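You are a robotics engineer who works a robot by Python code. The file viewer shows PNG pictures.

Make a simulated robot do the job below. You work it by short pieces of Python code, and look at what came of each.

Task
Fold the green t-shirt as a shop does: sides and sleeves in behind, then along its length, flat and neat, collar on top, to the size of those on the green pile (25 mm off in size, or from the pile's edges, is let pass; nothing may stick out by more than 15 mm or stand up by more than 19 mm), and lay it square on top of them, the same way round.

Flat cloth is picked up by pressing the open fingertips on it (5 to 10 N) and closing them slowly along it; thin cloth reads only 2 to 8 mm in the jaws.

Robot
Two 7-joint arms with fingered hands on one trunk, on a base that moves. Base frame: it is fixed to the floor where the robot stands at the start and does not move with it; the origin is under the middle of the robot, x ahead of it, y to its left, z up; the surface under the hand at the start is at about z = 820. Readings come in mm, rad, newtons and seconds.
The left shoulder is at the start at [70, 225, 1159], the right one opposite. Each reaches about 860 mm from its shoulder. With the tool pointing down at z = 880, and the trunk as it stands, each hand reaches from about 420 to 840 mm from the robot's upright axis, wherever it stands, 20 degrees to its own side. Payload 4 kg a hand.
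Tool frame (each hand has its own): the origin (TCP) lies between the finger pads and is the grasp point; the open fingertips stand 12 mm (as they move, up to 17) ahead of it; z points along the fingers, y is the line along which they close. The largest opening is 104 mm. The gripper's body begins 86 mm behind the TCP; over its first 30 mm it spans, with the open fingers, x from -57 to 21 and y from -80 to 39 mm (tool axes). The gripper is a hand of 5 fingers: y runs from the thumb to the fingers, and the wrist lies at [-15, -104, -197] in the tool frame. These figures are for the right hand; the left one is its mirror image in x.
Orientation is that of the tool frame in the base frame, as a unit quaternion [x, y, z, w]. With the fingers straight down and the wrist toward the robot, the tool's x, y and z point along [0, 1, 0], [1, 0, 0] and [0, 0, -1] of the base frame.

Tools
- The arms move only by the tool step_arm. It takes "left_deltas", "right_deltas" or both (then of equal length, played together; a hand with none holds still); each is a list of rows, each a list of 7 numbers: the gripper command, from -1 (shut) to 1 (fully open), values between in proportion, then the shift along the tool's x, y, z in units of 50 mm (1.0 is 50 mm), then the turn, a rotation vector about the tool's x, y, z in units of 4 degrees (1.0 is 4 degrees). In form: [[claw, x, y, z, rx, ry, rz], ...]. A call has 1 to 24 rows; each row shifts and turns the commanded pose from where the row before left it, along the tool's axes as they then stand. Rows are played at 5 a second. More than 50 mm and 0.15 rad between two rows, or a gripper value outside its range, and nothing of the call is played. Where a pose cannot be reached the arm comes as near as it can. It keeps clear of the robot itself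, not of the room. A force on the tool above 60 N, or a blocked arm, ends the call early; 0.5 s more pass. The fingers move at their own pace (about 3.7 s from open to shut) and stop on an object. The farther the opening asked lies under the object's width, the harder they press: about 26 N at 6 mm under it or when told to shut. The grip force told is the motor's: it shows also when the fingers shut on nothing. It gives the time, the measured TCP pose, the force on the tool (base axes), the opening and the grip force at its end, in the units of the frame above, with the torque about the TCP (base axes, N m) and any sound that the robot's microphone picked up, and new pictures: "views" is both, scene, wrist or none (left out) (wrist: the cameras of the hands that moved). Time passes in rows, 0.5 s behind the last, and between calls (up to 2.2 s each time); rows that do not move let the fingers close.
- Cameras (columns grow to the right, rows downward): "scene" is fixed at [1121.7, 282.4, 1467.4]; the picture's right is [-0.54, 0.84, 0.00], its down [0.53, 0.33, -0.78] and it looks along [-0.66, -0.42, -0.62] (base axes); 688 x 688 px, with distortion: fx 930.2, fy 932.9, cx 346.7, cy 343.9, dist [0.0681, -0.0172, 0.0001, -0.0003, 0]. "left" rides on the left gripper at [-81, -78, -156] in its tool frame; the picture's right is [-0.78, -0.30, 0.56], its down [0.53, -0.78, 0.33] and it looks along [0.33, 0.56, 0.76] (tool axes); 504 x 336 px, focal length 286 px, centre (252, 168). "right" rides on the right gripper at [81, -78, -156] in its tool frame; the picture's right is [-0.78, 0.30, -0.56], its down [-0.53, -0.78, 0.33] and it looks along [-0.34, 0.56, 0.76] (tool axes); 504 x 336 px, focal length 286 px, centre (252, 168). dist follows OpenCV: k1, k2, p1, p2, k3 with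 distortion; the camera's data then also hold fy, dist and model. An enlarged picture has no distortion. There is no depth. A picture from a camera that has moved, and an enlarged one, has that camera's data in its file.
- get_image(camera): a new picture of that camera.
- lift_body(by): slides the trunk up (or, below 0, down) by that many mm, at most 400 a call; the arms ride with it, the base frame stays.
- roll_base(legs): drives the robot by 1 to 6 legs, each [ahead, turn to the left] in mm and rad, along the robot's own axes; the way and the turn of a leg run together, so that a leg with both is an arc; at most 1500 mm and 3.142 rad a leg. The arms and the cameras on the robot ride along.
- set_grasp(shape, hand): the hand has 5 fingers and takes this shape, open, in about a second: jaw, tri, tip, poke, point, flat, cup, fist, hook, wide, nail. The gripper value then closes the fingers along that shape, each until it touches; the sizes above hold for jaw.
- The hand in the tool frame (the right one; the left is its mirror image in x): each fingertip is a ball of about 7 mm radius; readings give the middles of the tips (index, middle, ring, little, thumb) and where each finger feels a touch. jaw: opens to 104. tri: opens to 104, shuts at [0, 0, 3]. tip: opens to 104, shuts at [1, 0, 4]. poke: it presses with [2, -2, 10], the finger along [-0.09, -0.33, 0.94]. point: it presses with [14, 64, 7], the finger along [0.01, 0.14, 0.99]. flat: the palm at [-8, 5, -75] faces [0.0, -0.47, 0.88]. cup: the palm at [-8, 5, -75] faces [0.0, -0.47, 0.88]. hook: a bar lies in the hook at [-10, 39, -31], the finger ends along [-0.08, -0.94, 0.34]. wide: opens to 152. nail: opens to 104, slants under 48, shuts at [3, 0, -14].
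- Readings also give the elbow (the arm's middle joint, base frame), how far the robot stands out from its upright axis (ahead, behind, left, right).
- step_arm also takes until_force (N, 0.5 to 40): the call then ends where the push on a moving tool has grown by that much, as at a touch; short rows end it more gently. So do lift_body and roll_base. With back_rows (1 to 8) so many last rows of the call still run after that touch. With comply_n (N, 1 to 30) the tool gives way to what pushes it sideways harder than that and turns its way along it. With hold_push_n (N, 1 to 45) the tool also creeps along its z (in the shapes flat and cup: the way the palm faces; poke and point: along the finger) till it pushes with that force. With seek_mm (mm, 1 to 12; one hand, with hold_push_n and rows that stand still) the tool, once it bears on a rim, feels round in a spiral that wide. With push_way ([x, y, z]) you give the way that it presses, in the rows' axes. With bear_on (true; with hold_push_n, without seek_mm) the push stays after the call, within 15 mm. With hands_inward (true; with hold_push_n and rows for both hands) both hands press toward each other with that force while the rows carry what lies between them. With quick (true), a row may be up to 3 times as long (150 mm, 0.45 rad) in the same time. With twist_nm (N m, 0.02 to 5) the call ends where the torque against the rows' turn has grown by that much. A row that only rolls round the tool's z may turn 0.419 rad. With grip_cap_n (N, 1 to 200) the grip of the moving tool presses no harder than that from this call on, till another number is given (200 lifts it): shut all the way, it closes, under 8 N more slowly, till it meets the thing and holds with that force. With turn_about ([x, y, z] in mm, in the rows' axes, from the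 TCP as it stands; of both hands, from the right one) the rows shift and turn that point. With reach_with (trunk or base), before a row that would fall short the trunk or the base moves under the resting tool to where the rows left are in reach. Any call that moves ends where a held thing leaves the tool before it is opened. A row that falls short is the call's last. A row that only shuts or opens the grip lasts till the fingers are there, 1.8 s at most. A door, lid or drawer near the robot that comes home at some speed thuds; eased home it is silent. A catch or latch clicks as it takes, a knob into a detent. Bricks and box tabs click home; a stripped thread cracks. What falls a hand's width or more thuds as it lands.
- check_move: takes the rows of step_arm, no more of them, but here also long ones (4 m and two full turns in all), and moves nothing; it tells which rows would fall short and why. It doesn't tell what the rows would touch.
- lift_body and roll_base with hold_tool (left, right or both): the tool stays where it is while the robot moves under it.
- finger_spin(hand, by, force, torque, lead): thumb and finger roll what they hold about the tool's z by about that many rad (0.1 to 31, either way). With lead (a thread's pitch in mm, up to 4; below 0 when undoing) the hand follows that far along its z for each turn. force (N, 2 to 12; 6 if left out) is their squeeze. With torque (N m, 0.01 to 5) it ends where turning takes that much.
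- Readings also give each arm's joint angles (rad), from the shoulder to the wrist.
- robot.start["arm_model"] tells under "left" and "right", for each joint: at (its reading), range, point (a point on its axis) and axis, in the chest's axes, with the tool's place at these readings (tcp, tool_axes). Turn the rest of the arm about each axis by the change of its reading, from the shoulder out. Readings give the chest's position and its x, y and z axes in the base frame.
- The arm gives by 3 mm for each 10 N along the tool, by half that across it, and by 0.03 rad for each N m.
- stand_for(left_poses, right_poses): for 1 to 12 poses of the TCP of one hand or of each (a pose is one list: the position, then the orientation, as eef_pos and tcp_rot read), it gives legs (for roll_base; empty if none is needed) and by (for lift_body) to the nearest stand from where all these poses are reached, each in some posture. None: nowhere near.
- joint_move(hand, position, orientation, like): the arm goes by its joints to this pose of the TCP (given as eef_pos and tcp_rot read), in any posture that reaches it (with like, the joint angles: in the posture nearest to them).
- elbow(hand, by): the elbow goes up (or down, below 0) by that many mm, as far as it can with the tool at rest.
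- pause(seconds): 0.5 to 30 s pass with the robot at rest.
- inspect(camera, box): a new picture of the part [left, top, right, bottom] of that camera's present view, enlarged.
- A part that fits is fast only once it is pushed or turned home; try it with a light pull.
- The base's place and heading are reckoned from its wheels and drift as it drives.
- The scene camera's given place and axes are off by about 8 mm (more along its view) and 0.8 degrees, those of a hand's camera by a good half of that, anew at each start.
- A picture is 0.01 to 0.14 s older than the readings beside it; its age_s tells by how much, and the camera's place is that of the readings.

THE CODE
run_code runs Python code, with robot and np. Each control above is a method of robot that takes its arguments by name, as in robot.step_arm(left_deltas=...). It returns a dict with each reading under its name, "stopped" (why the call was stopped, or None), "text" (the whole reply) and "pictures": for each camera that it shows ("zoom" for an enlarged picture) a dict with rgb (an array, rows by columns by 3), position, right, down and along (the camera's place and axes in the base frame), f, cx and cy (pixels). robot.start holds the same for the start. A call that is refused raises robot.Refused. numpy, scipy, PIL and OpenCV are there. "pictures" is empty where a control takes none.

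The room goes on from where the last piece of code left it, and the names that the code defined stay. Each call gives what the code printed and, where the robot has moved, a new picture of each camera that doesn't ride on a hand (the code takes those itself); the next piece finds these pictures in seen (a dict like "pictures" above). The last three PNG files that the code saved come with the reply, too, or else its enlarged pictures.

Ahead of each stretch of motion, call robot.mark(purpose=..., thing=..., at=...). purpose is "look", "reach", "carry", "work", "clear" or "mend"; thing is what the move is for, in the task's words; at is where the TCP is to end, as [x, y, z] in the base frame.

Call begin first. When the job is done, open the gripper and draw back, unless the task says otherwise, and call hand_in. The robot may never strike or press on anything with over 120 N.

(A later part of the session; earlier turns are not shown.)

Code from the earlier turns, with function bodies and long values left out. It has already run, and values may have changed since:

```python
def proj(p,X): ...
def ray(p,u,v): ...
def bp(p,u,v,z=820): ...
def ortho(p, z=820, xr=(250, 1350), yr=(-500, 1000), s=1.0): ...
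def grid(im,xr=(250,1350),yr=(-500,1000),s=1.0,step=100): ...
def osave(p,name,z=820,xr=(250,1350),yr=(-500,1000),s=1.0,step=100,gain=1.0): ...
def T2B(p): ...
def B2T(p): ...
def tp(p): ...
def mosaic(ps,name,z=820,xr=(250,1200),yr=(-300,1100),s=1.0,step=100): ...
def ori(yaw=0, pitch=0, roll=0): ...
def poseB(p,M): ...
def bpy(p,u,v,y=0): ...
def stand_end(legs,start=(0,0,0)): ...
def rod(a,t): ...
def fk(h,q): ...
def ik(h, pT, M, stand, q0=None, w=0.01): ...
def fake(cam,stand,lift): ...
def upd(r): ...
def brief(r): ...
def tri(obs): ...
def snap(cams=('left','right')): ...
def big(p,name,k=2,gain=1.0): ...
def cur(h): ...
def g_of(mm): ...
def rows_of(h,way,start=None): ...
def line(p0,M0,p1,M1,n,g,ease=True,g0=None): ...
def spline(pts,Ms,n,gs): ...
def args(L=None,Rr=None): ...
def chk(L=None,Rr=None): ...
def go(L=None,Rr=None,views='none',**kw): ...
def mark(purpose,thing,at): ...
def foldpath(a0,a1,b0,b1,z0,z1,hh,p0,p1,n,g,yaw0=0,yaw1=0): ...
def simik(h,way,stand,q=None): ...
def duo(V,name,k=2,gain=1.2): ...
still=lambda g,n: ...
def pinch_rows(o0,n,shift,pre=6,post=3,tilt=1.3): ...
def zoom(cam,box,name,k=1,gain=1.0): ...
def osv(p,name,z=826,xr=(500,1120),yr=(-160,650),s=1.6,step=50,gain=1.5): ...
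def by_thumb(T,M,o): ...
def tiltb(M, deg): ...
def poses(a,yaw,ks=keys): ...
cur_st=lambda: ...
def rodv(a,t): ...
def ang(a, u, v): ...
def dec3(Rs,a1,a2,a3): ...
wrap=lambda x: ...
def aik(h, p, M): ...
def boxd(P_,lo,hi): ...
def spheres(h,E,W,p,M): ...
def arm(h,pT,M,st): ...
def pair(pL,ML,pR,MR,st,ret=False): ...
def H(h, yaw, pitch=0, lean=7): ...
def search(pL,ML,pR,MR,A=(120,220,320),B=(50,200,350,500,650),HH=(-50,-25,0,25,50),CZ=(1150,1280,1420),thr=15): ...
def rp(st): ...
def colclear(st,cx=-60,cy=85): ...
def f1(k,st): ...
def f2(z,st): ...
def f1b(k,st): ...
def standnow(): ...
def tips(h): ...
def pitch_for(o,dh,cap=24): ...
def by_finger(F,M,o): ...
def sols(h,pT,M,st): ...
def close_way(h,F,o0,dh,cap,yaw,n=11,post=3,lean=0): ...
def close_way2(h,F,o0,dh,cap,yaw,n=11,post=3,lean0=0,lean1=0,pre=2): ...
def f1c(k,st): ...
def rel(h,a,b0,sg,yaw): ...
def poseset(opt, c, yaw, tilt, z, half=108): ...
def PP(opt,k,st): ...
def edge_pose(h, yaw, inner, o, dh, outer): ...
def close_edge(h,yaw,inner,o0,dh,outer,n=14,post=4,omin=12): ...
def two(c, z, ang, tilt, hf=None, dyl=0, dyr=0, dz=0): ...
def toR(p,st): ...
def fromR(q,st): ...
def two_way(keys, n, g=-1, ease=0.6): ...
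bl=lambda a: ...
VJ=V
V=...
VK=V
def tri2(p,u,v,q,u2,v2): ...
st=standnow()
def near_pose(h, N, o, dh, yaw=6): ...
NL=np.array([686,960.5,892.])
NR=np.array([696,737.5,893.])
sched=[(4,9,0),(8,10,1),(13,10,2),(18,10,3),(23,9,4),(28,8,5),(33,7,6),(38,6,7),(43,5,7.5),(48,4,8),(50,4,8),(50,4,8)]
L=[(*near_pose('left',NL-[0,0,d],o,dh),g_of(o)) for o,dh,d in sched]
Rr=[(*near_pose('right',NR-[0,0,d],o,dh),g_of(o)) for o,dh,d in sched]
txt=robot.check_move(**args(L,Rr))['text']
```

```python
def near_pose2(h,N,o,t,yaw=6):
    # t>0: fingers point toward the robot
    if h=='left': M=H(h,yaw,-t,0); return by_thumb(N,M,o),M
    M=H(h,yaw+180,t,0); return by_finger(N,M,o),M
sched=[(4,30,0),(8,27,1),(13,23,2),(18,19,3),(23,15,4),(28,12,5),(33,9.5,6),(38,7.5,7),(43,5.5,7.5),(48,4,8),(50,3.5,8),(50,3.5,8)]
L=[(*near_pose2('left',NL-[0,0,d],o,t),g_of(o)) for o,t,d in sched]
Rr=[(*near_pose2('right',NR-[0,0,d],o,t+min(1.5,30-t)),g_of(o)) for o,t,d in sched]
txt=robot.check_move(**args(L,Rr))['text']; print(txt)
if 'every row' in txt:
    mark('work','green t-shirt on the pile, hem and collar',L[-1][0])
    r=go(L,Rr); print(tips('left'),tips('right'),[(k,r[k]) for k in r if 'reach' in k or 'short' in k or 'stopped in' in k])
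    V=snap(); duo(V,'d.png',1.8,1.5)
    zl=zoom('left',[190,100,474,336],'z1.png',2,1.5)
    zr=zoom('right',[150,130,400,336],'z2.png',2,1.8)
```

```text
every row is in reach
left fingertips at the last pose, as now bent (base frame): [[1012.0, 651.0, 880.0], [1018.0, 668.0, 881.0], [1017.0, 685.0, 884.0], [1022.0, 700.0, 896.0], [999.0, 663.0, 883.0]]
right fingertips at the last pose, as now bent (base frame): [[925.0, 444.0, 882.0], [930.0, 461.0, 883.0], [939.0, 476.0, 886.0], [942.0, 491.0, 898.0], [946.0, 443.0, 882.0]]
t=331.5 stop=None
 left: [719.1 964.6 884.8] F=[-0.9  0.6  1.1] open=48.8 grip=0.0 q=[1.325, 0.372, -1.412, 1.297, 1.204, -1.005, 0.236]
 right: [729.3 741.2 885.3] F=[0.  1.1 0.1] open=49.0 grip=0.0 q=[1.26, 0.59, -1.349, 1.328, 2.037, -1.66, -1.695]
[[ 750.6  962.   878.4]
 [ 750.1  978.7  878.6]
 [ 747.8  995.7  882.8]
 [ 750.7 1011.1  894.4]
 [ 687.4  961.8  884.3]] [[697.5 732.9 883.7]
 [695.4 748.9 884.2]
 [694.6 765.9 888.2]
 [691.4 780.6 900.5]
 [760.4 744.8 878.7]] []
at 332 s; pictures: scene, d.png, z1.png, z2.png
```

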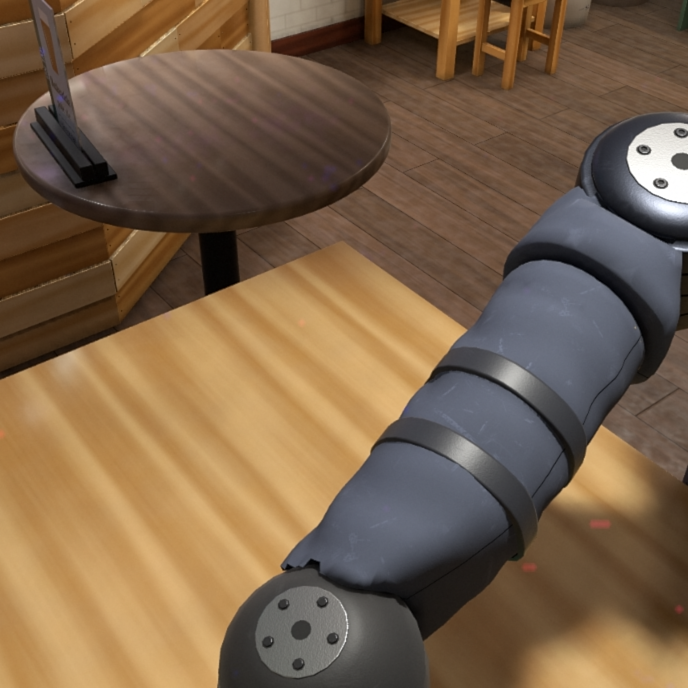

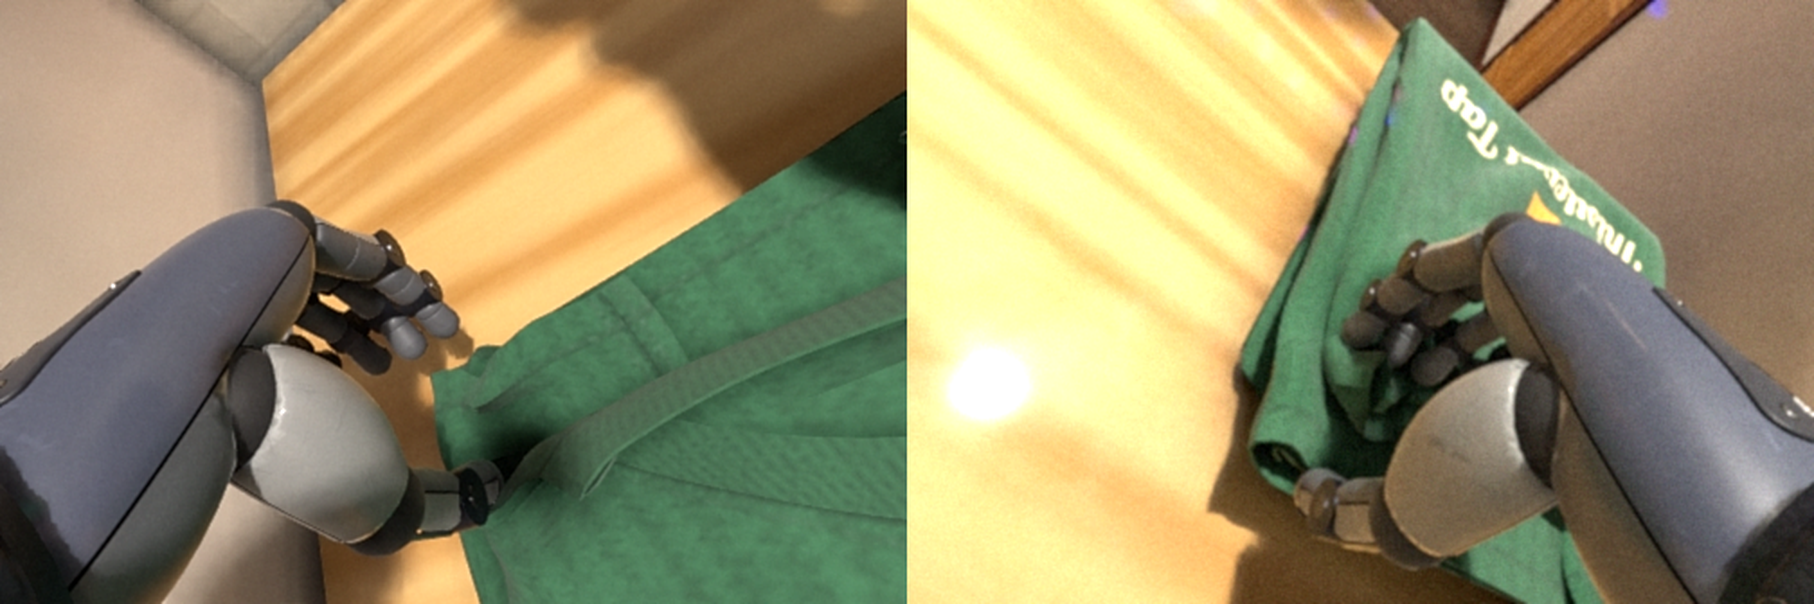

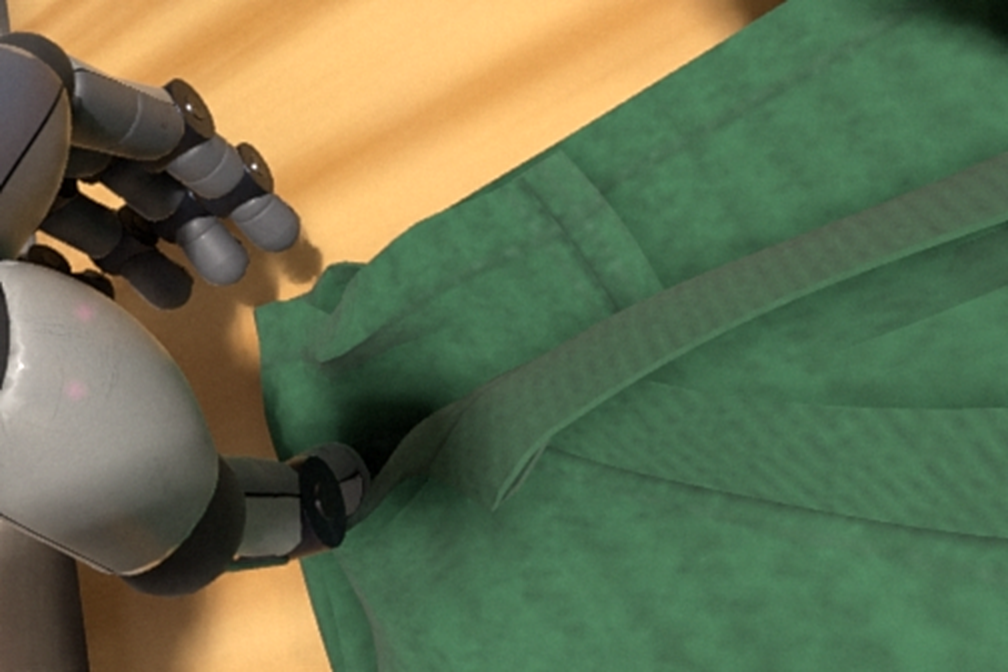

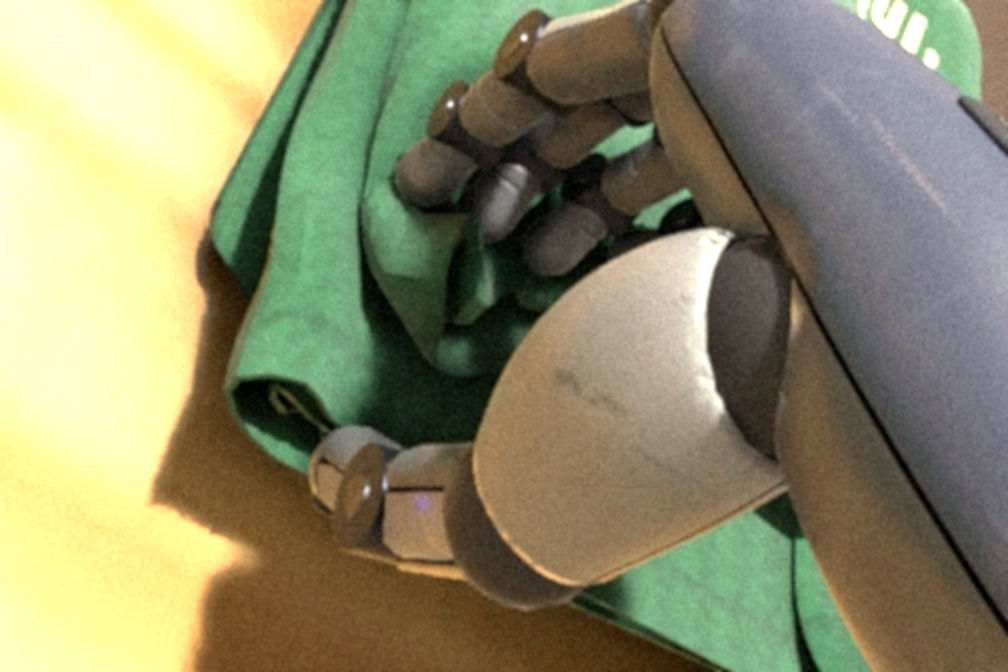

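```python
VL=V
print('cams',np.round(B2T(V['left']['position'])),np.round(B2T(V['right']['position'])))
osv(V['left'],'o1.png',865,(620,800),(780,1030),4.2,10,1.5)
osv(V['right'],'o2.png',866,(640,800),(670,900),4.6,10,1.9)
osv(V['right'],'o3.png',876,(340,700),(640,1000),2.6,20,1.4)
print('p',tri2(VK['right'],(1343-907)/1.8,210/1.8,V['right'],(1446-907)/1.8,88/1.8))
print('corner',tri2(VK['right'],(1308-907)/1.8,162/1.8,V['right'],(1420-907)/1.8,17/1.8))
```

```text
cams [ 661.  878. 1046.] [ 828.  670. 1034.]
p (array([500.7, 715.5, 886.2]), [0.7, 0.7])
corner (array([450.5, 675.8, 885.2]), [0.7, 0.7])
at 332 s; pictures: o1.png, o2.png, o3.png
```

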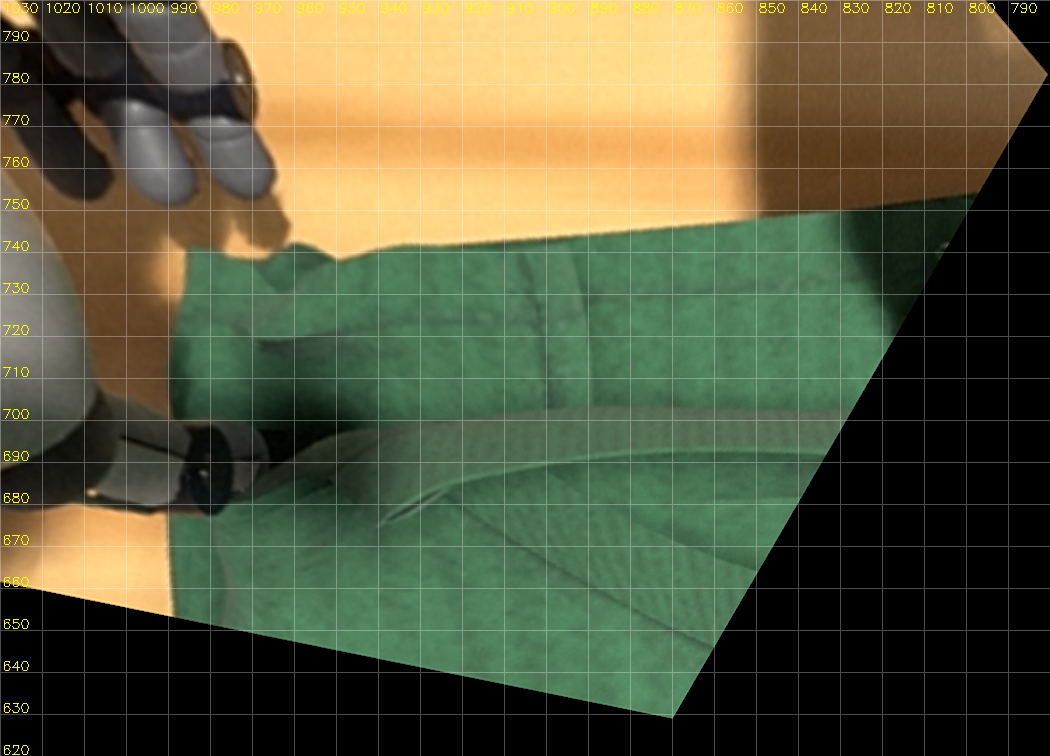

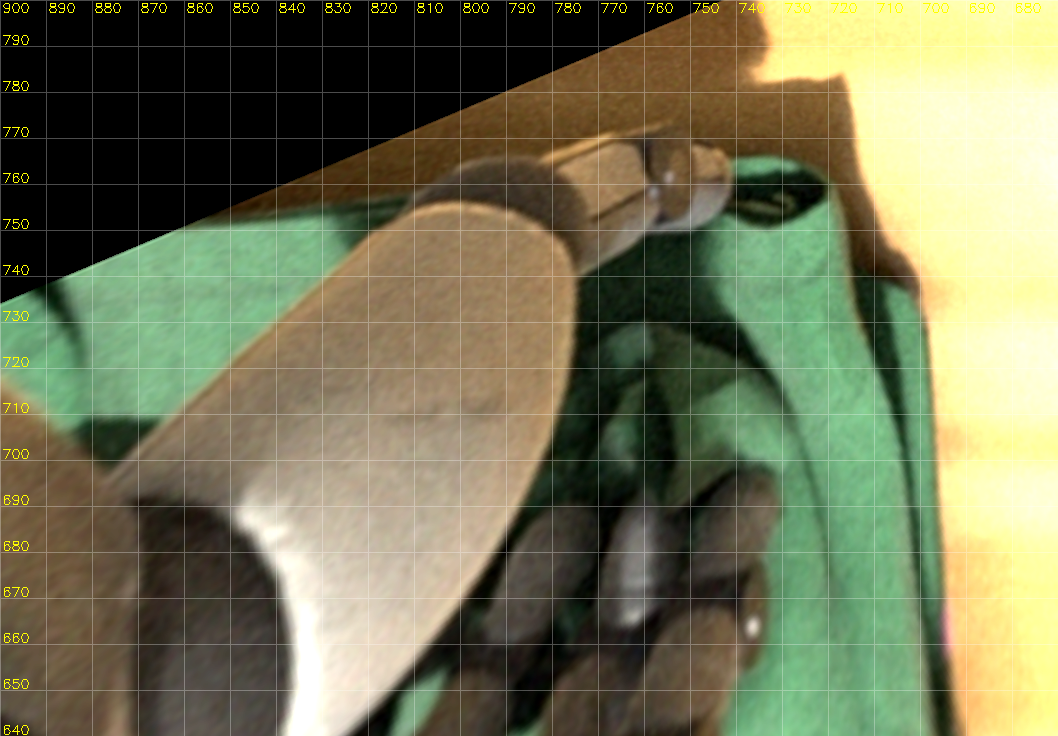

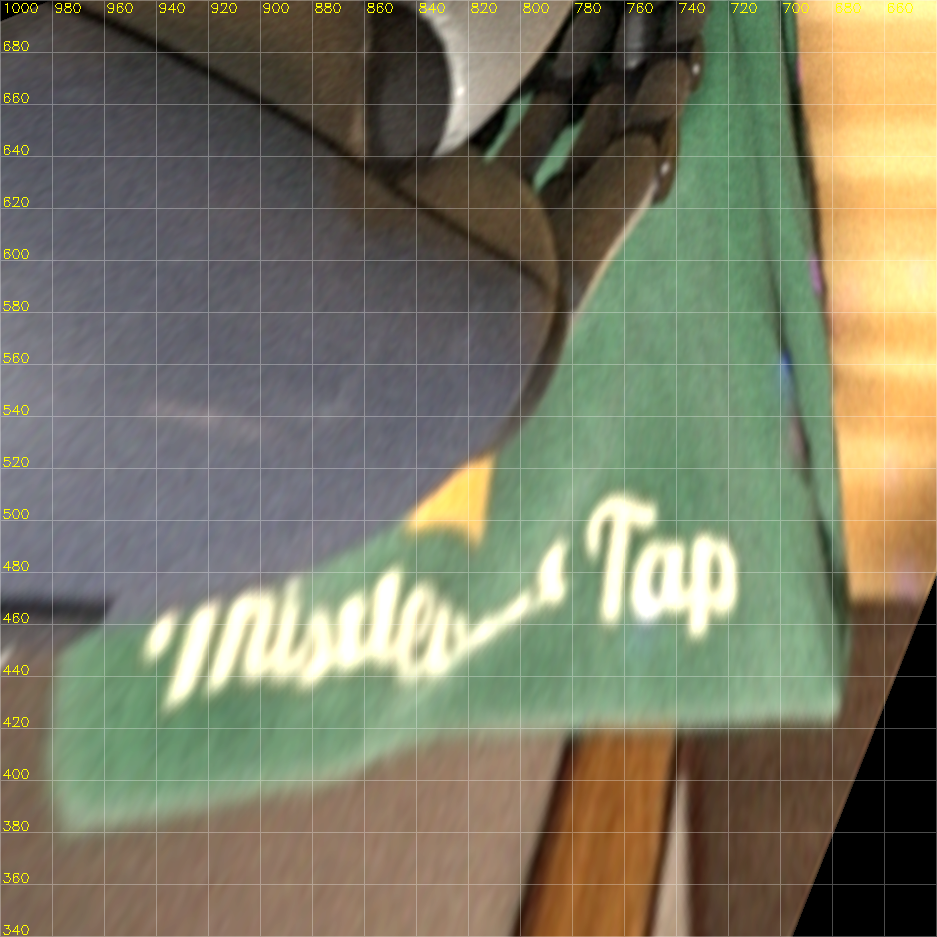

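```python
p0,M0=cur('left'); p1,M1=cur('right')
pl,ML=near_pose2('left',[657,938,912],46,0); pr,MR=near_pose2('right',[672,772,912],46,1.5)
L=spline([p0,p0+[-3,-2,20],pl],[M0,M0,ML],7,[g_of(50),g_of(50),g_of(46)])
Rr=spline([p1,p1+[-3,2,20],pr],[M1,M1,MR],7,[g_of(50),g_of(50),g_of(46)])
print(pair(pl,ML,pr,MR,standnow()))
txt=robot.check_move(**args(L,Rr))['text']; print(txt)
if 'every row' in txt:
    mark('mend','collar of the green t-shirt',pl)
    r=go(L,Rr); print(tips('left'),tips('right'),[(k,r[k]) for k in r if 'reach' in k or 'short' in k or 'stopped in' in k])
    V=snap(); duo(V,'d.png',1.8,1.5)
    osv(V['left'],'o1.png',868,(600,800),(700,1020),3.4,20,1.6)
    osv(V['right'],'o2.png',868,(620,800),(670,940),4,20,1.9)
```

```text
59.09788379371503
every row is in reach
left fingertips at the last pose, as now bent (base frame): [[998.0, 635.0, 911.0], [1002.0, 652.0, 911.0], [1006.0, 668.0, 915.0], [1012.0, 682.0, 927.0], [937.0, 656.0, 912.0]]
right fingertips at the last pose, as now bent (base frame): [[892.0, 490.0, 911.0], [896.0, 506.0, 911.0], [901.0, 523.0, 915.0], [902.0, 538.0, 928.0], [956.0, 480.0, 911.0]]
t=334.2 stop=None
 left: [687.8 941.  914.4] F=[-0.3  1.9 -0.1] open=45.7 grip=0.0 q=[1.325, 0.501, -1.389, 1.571, 1.117, -1.03, 0.401]
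 right: [702.1 775.3 914.8] F=[ 2.   0.8 -0.9] open=46.4 grip=0.1 q=[1.328, 0.503, -1.356, 1.349, 2.016, -1.635, -1.578]
[[718.2 938.  910.4]
 [717.7 955.9 910.4]
 [715.3 972.5 914.4]
 [715.5 986.1 926.3]
 [657.1 937.6 911.8]] [[673.4 766.4 911.6]
 [671.2 783.8 912. ]
 [668.  800.2 916.1]
 [665.4 814.6 927.7]
 [733.  778.8 910.7]] []
at 334 s; pictures: scene, d.png, o1.png, o2.png
```

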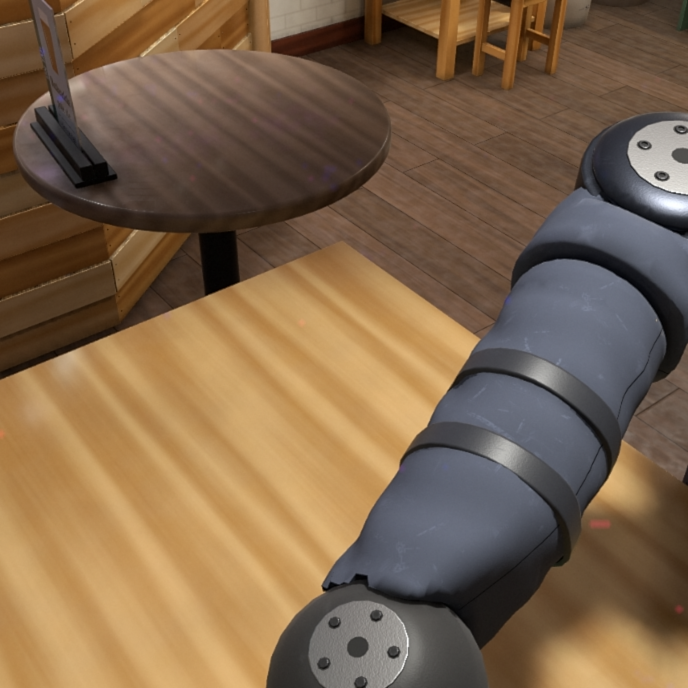

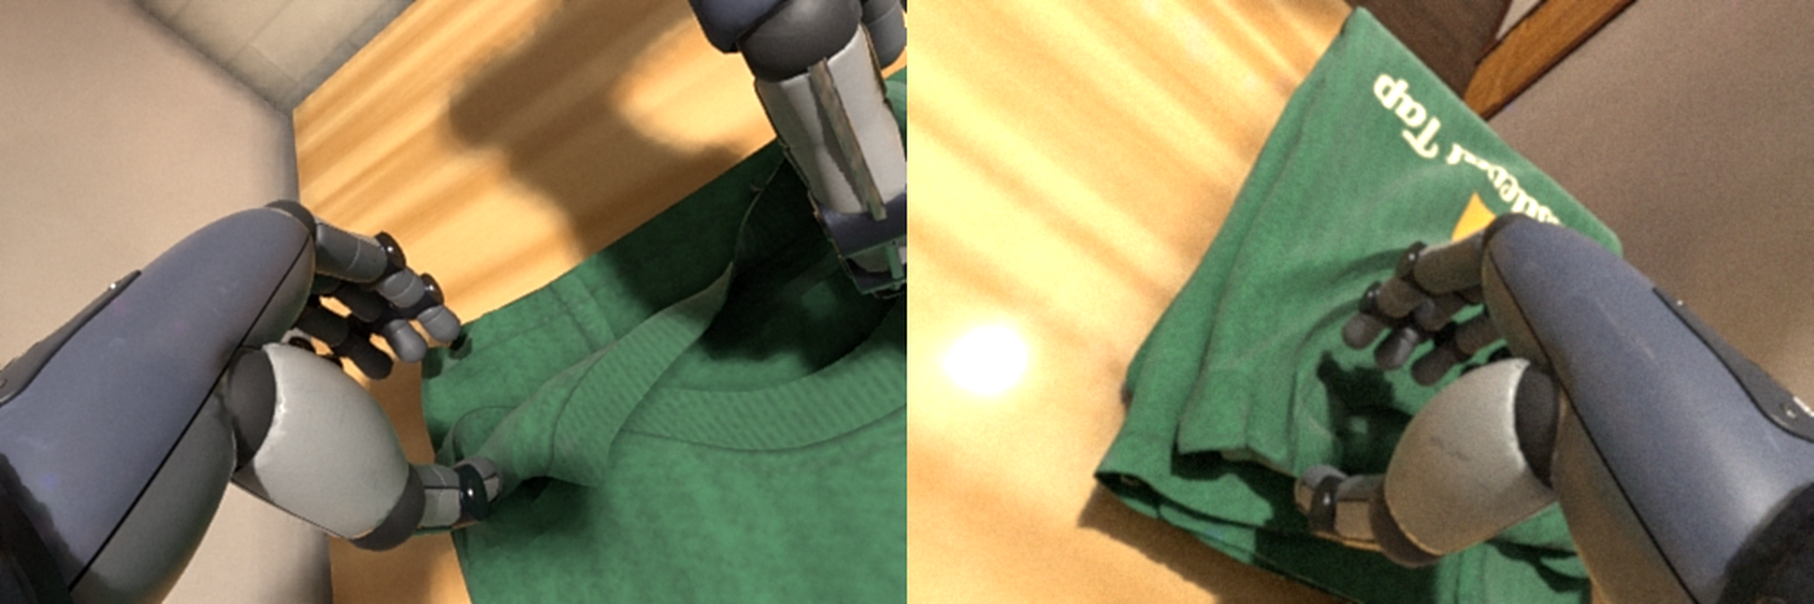

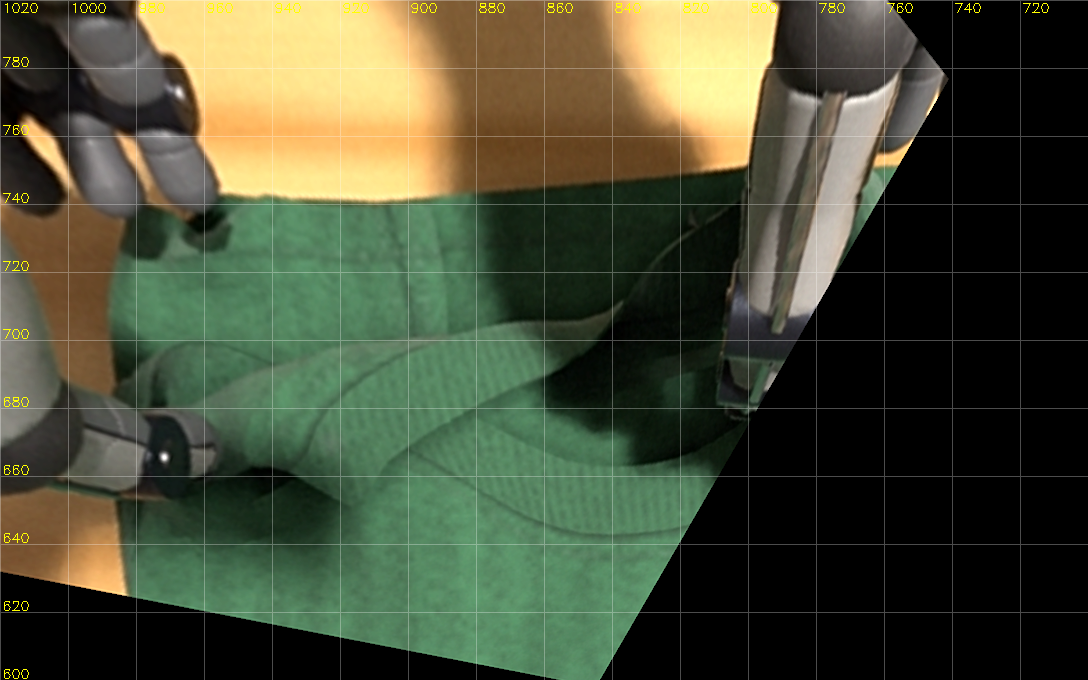

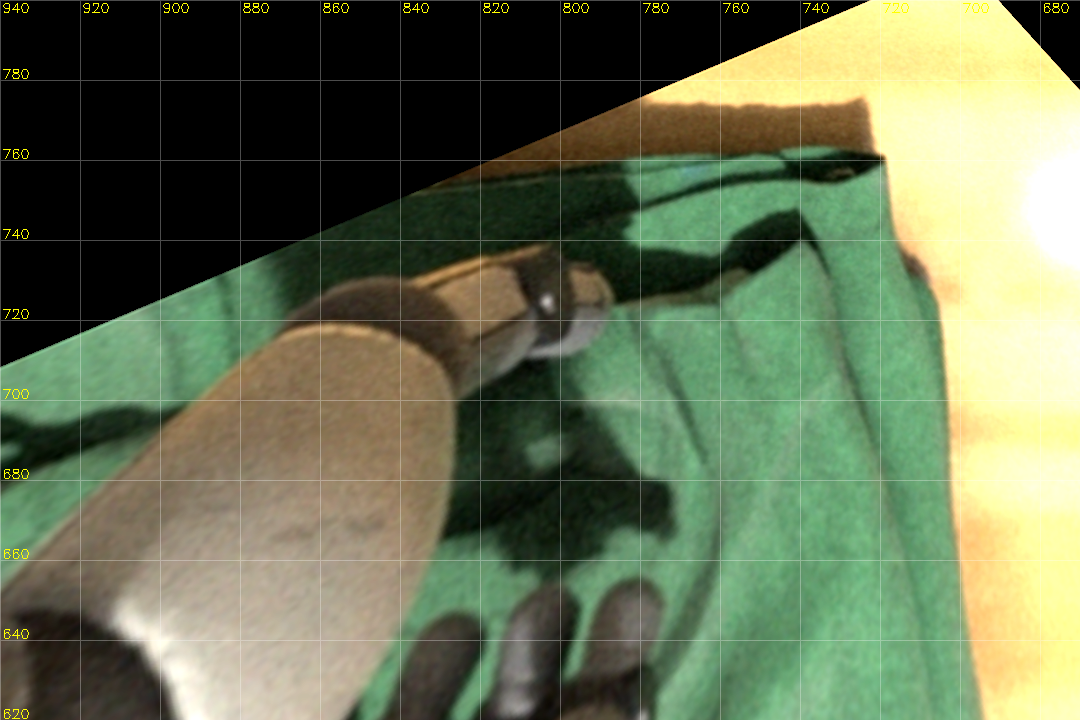

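```python
def mid_pose(h,C,t=0,yaw=6):
    # C: midpoint between the tips' centres
    M=H(h,yaw,-t,0) if h=='left' else H(h,yaw+180,t,0)
    return np.asarray(C,float)-M@np.array([0,0,3.2]),M
ax=np.array([np.cos(np.radians(6)),np.sin(np.radians(6)),0])
p0,M0=cur('left'); p1,M1=cur('right')
CL=np.array([676,940,877.]); CR=np.array([720,756,879.5])
pl,ML=mid_pose('left',CL,-1); pr,MR=mid_pose('right',CR,1.5)
L=spline([p0,pl+[0,0,26],pl],[M0,ML,ML],8,[g_of(46),g_of(57),g_of(57)])
Rr=spline([p1,pr+[0,0,24],pr],[M1,MR,MR],8,[g_of(46),g_of(48),g_of(48)])
n=12
for i in range(1,n+1):
    f=i/n
    L.append((pl+ax*24*f,ML,g_of(57*(1-f)))); Rr.append((pr-ax*5*f,MR,g_of(48*(1-f))))
L+=[(L[-1][0],ML,-1.)]*3; Rr+=[(Rr[-1][0],MR,-1.)]*3
print(pair(pl,ML,pr,MR,standnow()))
txt=robot.check_move(**args(L,Rr))['text']; print(txt)
if 'every row' in txt:
    mark('mend','collar of the green t-shirt',L[-1][0])
    r=go(L,Rr); print(tips('left'),tips('right'),r['left_fingertips'],r['right_fingertips'],[(k,r[k]) for k in r if 'reach' in k or 'short' in k or 'stopped in' in k])
    V=snap(); duo(V,'d.png',1.8,1.5)
    zl=zoom('left',[190,100,474,336],'z1.png',2,1.6)
    zr=zoom('right',[150,130,400,336],'z2.png',2,1.8)
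```

```text
89.59034400139623
every row is in reach
left fingertips at the last pose, as now bent (base frame): [[1008.0, 633.0, 878.0], [1013.0, 650.0, 878.0], [1016.0, 666.0, 882.0], [1022.0, 679.0, 894.0], [950.0, 653.0, 878.0]]
right fingertips at the last pose, as now bent (base frame): [[900.0, 466.0, 879.0], [904.0, 483.0, 879.0], [907.0, 500.0, 883.0], [910.0, 514.0, 895.0], [961.0, 458.0, 879.0]]
t=339.4 stop=None
 left: [699.7 941.7 881.1] F=[-2.5 -1.7 -1.3] open=8.3 grip=12.1 q=[1.271, 0.473, -1.415, 1.513, 1.061, -0.942, 0.398]
 right: [715.  755.1 883.3] F=[1.5 0.8 0.7] open=5.2 grip=12.6 q=[1.264, 0.557, -1.354, 1.368, 1.977, -1.618, -1.637]
[[710.6 937.  878.2]
 [708.1 953.6 877.8]
 [703.8 969.9 880.1]
 [704.2 985.5 892.7]
 [695.5 940.3 880.3]] [[706.2 748.1 879.9]
 [704.9 765.  880.7]
 [705.6 781.8 883.4]
 [703.5 797.6 895.4]
 [720.  755.3 882. ]] [[-5.8, 10.3, 3.1], [10.9, 9.5, 3.5], [27.6, 7.0, 1.1], [43.1, 9.3, -11.4], [-0.9, -4.4, 0.7]] [[6.0, 9.3, 3.7], [-10.9, 8.9, 2.8], [-27.6, 6.5, 0.1], [-43.5, 7.3, -11.9], [0.3, -5.1, 1.2]] []
at 343 s; pictures: scene, d.png, z1.png, z2.png
```

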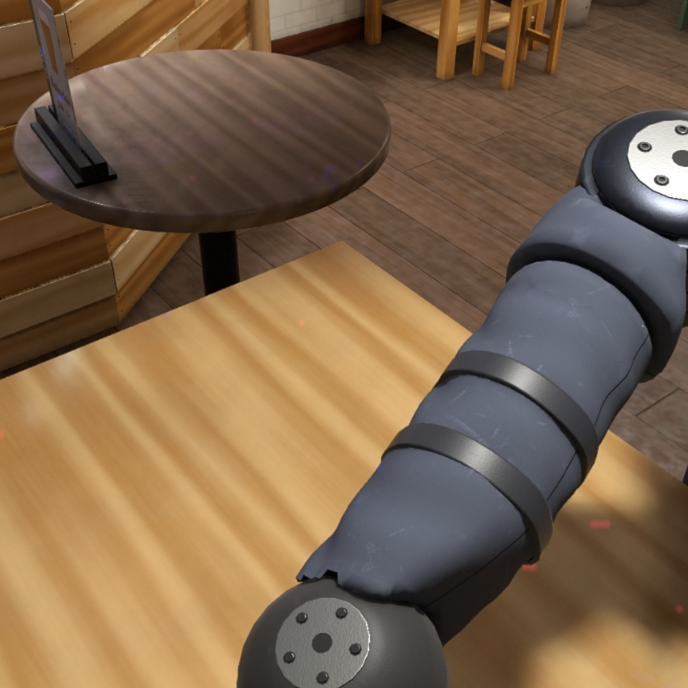

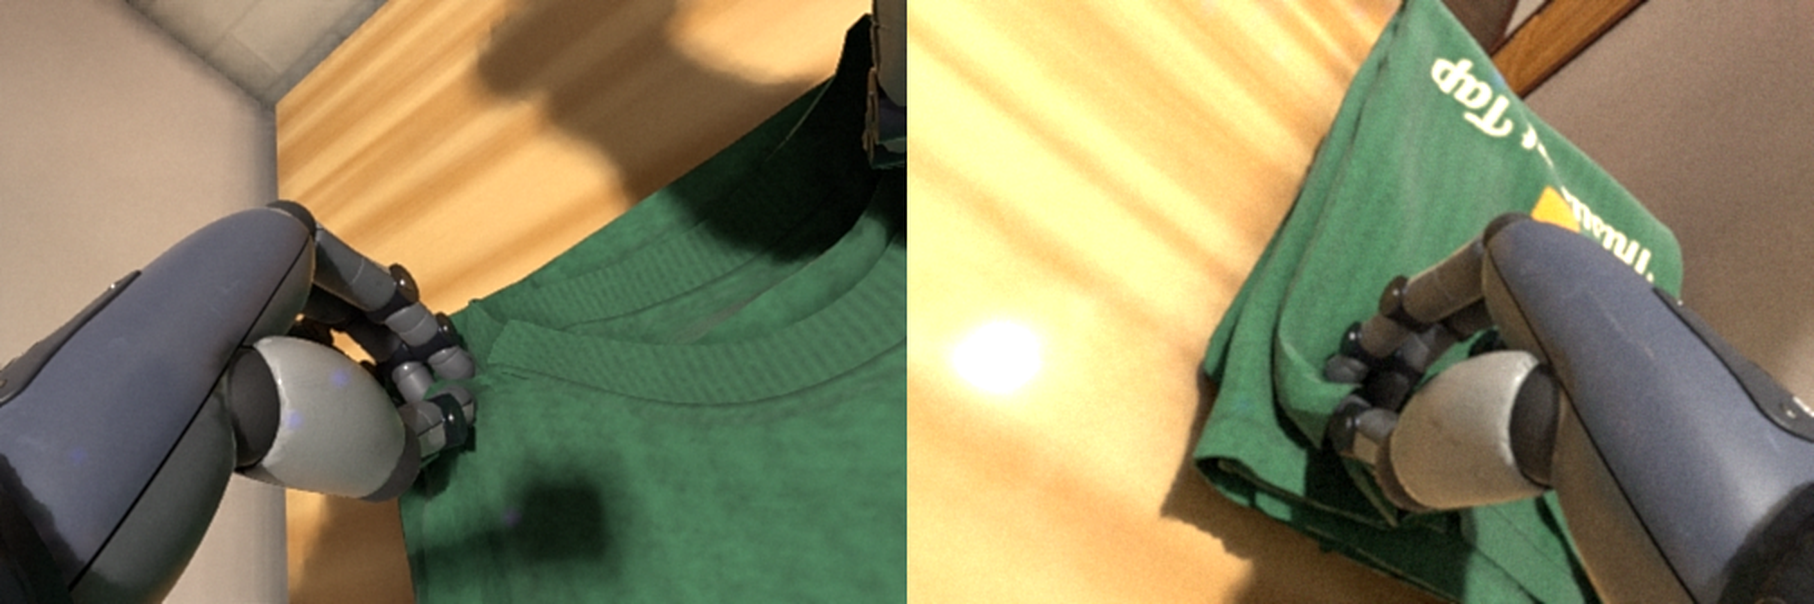

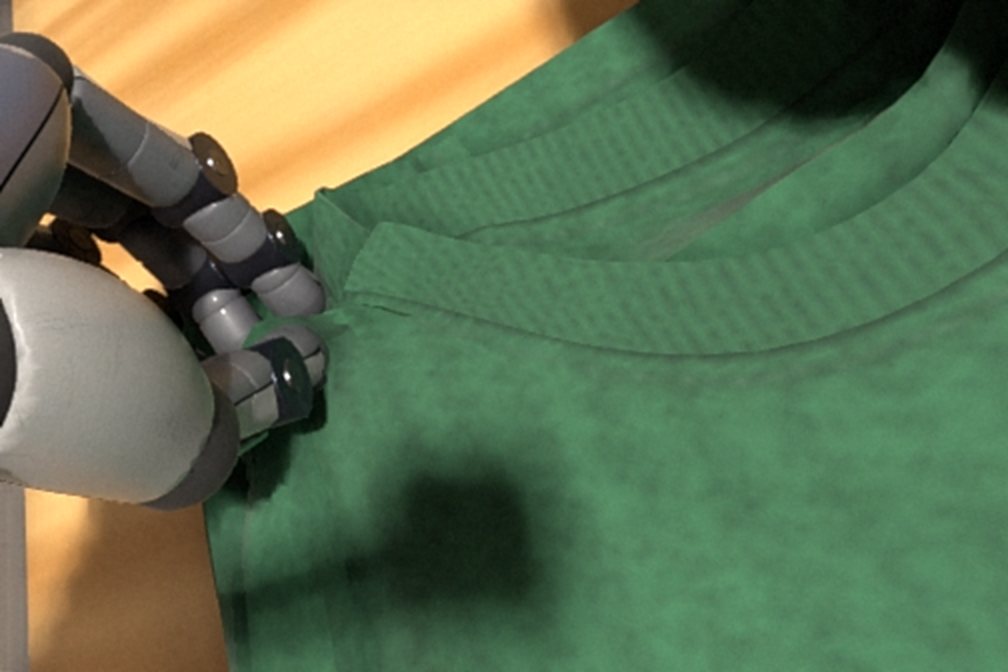

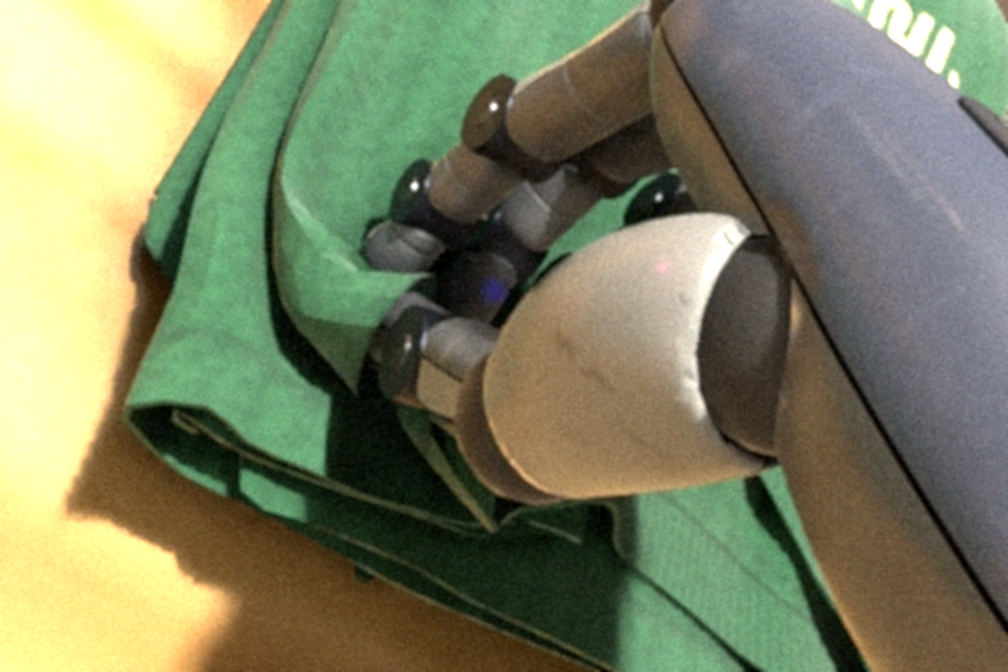

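```python
VM=V
print('cams',np.round(B2T(V['left']['position'])),np.round(B2T(V['right']['position'])))
osv(V['left'],'o1.png',868,(600,800),(720,1020),3.6,20,1.7)
osv(V['right'],'o2.png',868,(640,800),(670,920),4.2,20,2.0)
osv(V['right'],'o3.png',878,(340,700),(640,1000),2.6,20,1.4)
```

```text
cams [ 628.  853. 1036.] [ 805.  683. 1037.]
at 343 s; pictures: o1.png, o2.png, o3.png
```

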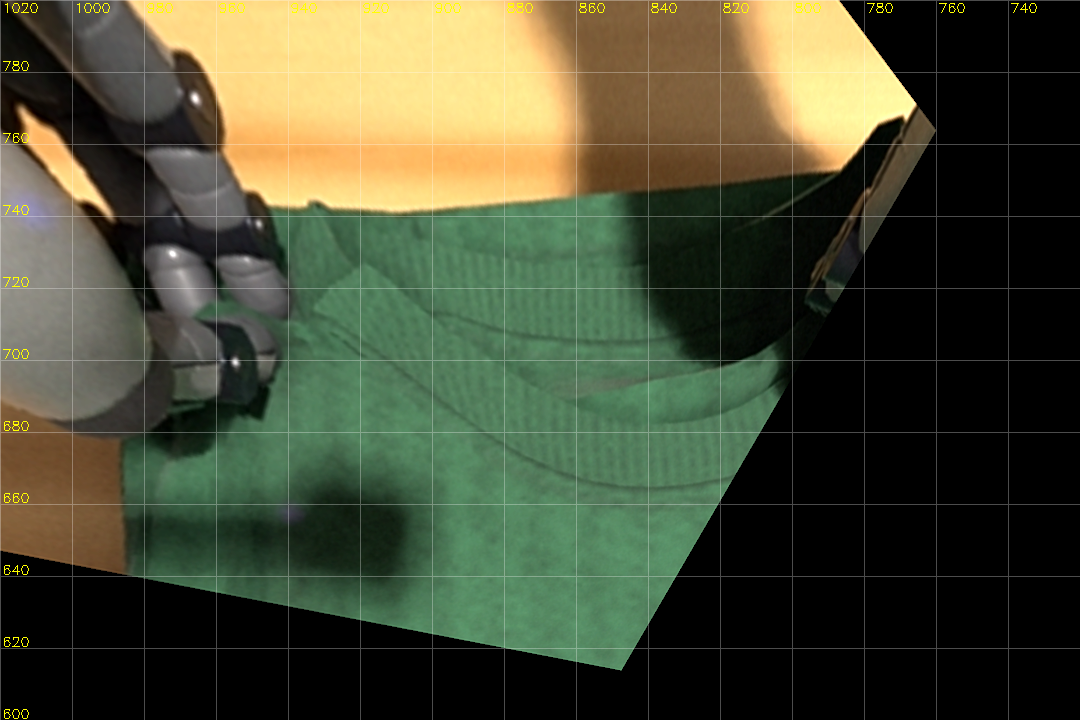

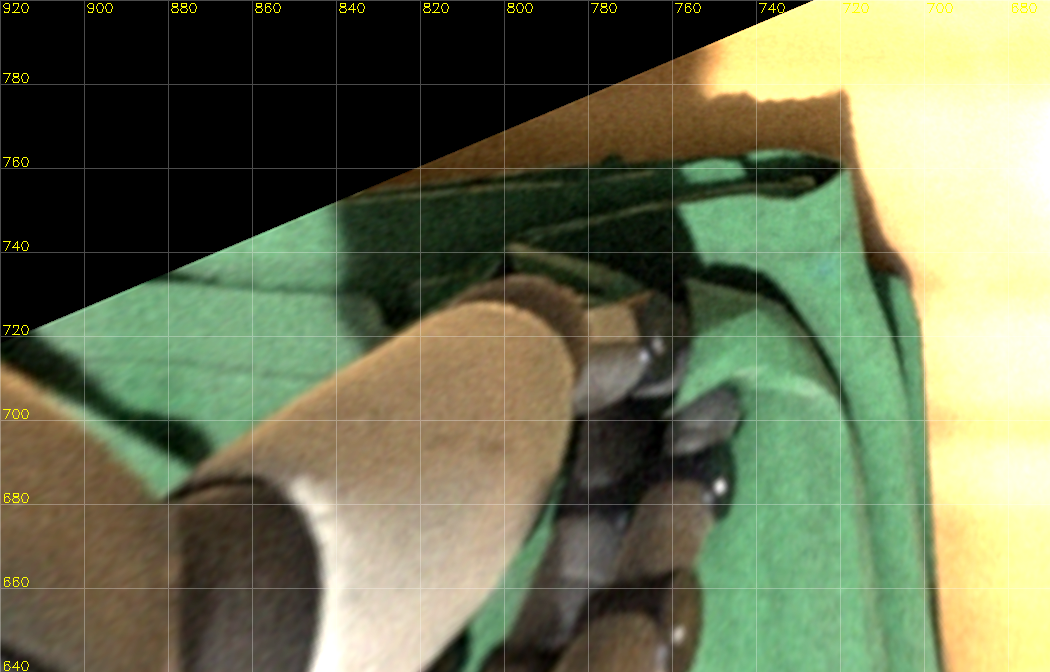

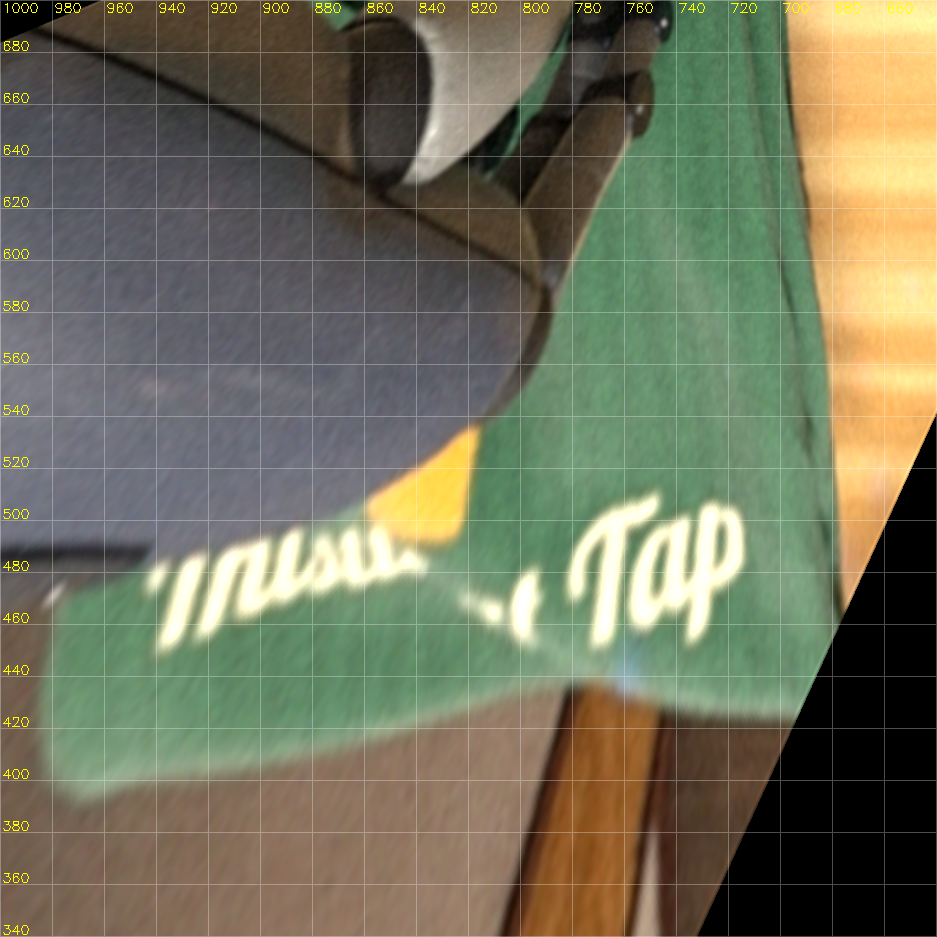

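```python
p0,M0=cur('left'); p1,M1=cur('right'); lat=np.array([-ax[1],ax[0],0])
L=spline([p0,p0+ax*8+[0,0,7],p0+ax*24+lat*1.5+[0,0,8]],[M0,M0,M0],8,-1)
Rr=spline([p1,p1+ax*8+[0,0,6],p1+ax*24-lat*2+[0,0,7]],[M1,M1,M1],8,-1)
txt=robot.check_move(**args(L,Rr))['text']; print(txt)
if 'every row' in txt:
    mark('mend','collar of the green t-shirt',L[-1][0])
    r=go(L,Rr); print(tips('left'),tips('right'))
    V=snap(); duo(V,'d.png',1.8,1.5)
    osv(V['left'],'o1.png',872,(620,820),(720,1020),3.6,20,1.7)
    osv(V['right'],'o2.png',872,(640,820),(670,920),4.2,20,2.0)
```

```text
every row is in reach
left fingertips at the last pose, as now bent (base frame): [[1012.0, 633.0, 885.0], [1014.0, 650.0, 886.0], [1015.0, 667.0, 888.0], [1021.0, 680.0, 901.0], [999.0, 640.0, 888.0]]
right fingertips at the last pose, as now bent (base frame): [[942.0, 453.0, 886.0], [948.0, 470.0, 887.0], [956.0, 485.0, 889.0], [959.0, 500.0, 902.0], [958.0, 456.0, 888.0]]
t=348.3 stop=None
 left: [723.3 946.1 889. ] F=[-4.5 -0.9  1.1] open=6.8 grip=12.0 q=[1.292, 0.403, -1.401, 1.408, 1.096, -0.946, 0.347]
 right: [738.9 756.1 889.3] F=[-1.1  0.   1.8] open=3.5 grip=11.9 q=[1.279, 0.55, -1.342, 1.286, 1.981, -1.669, -1.693]
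[[733.7 941.7 885.2]
 [730.3 957.7 887.2]
 [725.1 974.7 888.2]
 [726.1 989.4 901. ]
 [719.4 943.7 888.2]] [[729.5 747.2 885.7]
 [730.3 766.2 886.4]
 [731.7 783.6 888.1]
 [729.8 797.9 901.3]
 [743.6 756.8 889. ]]
at 350 s; pictures: scene, d.png, o1.png, o2.png
```

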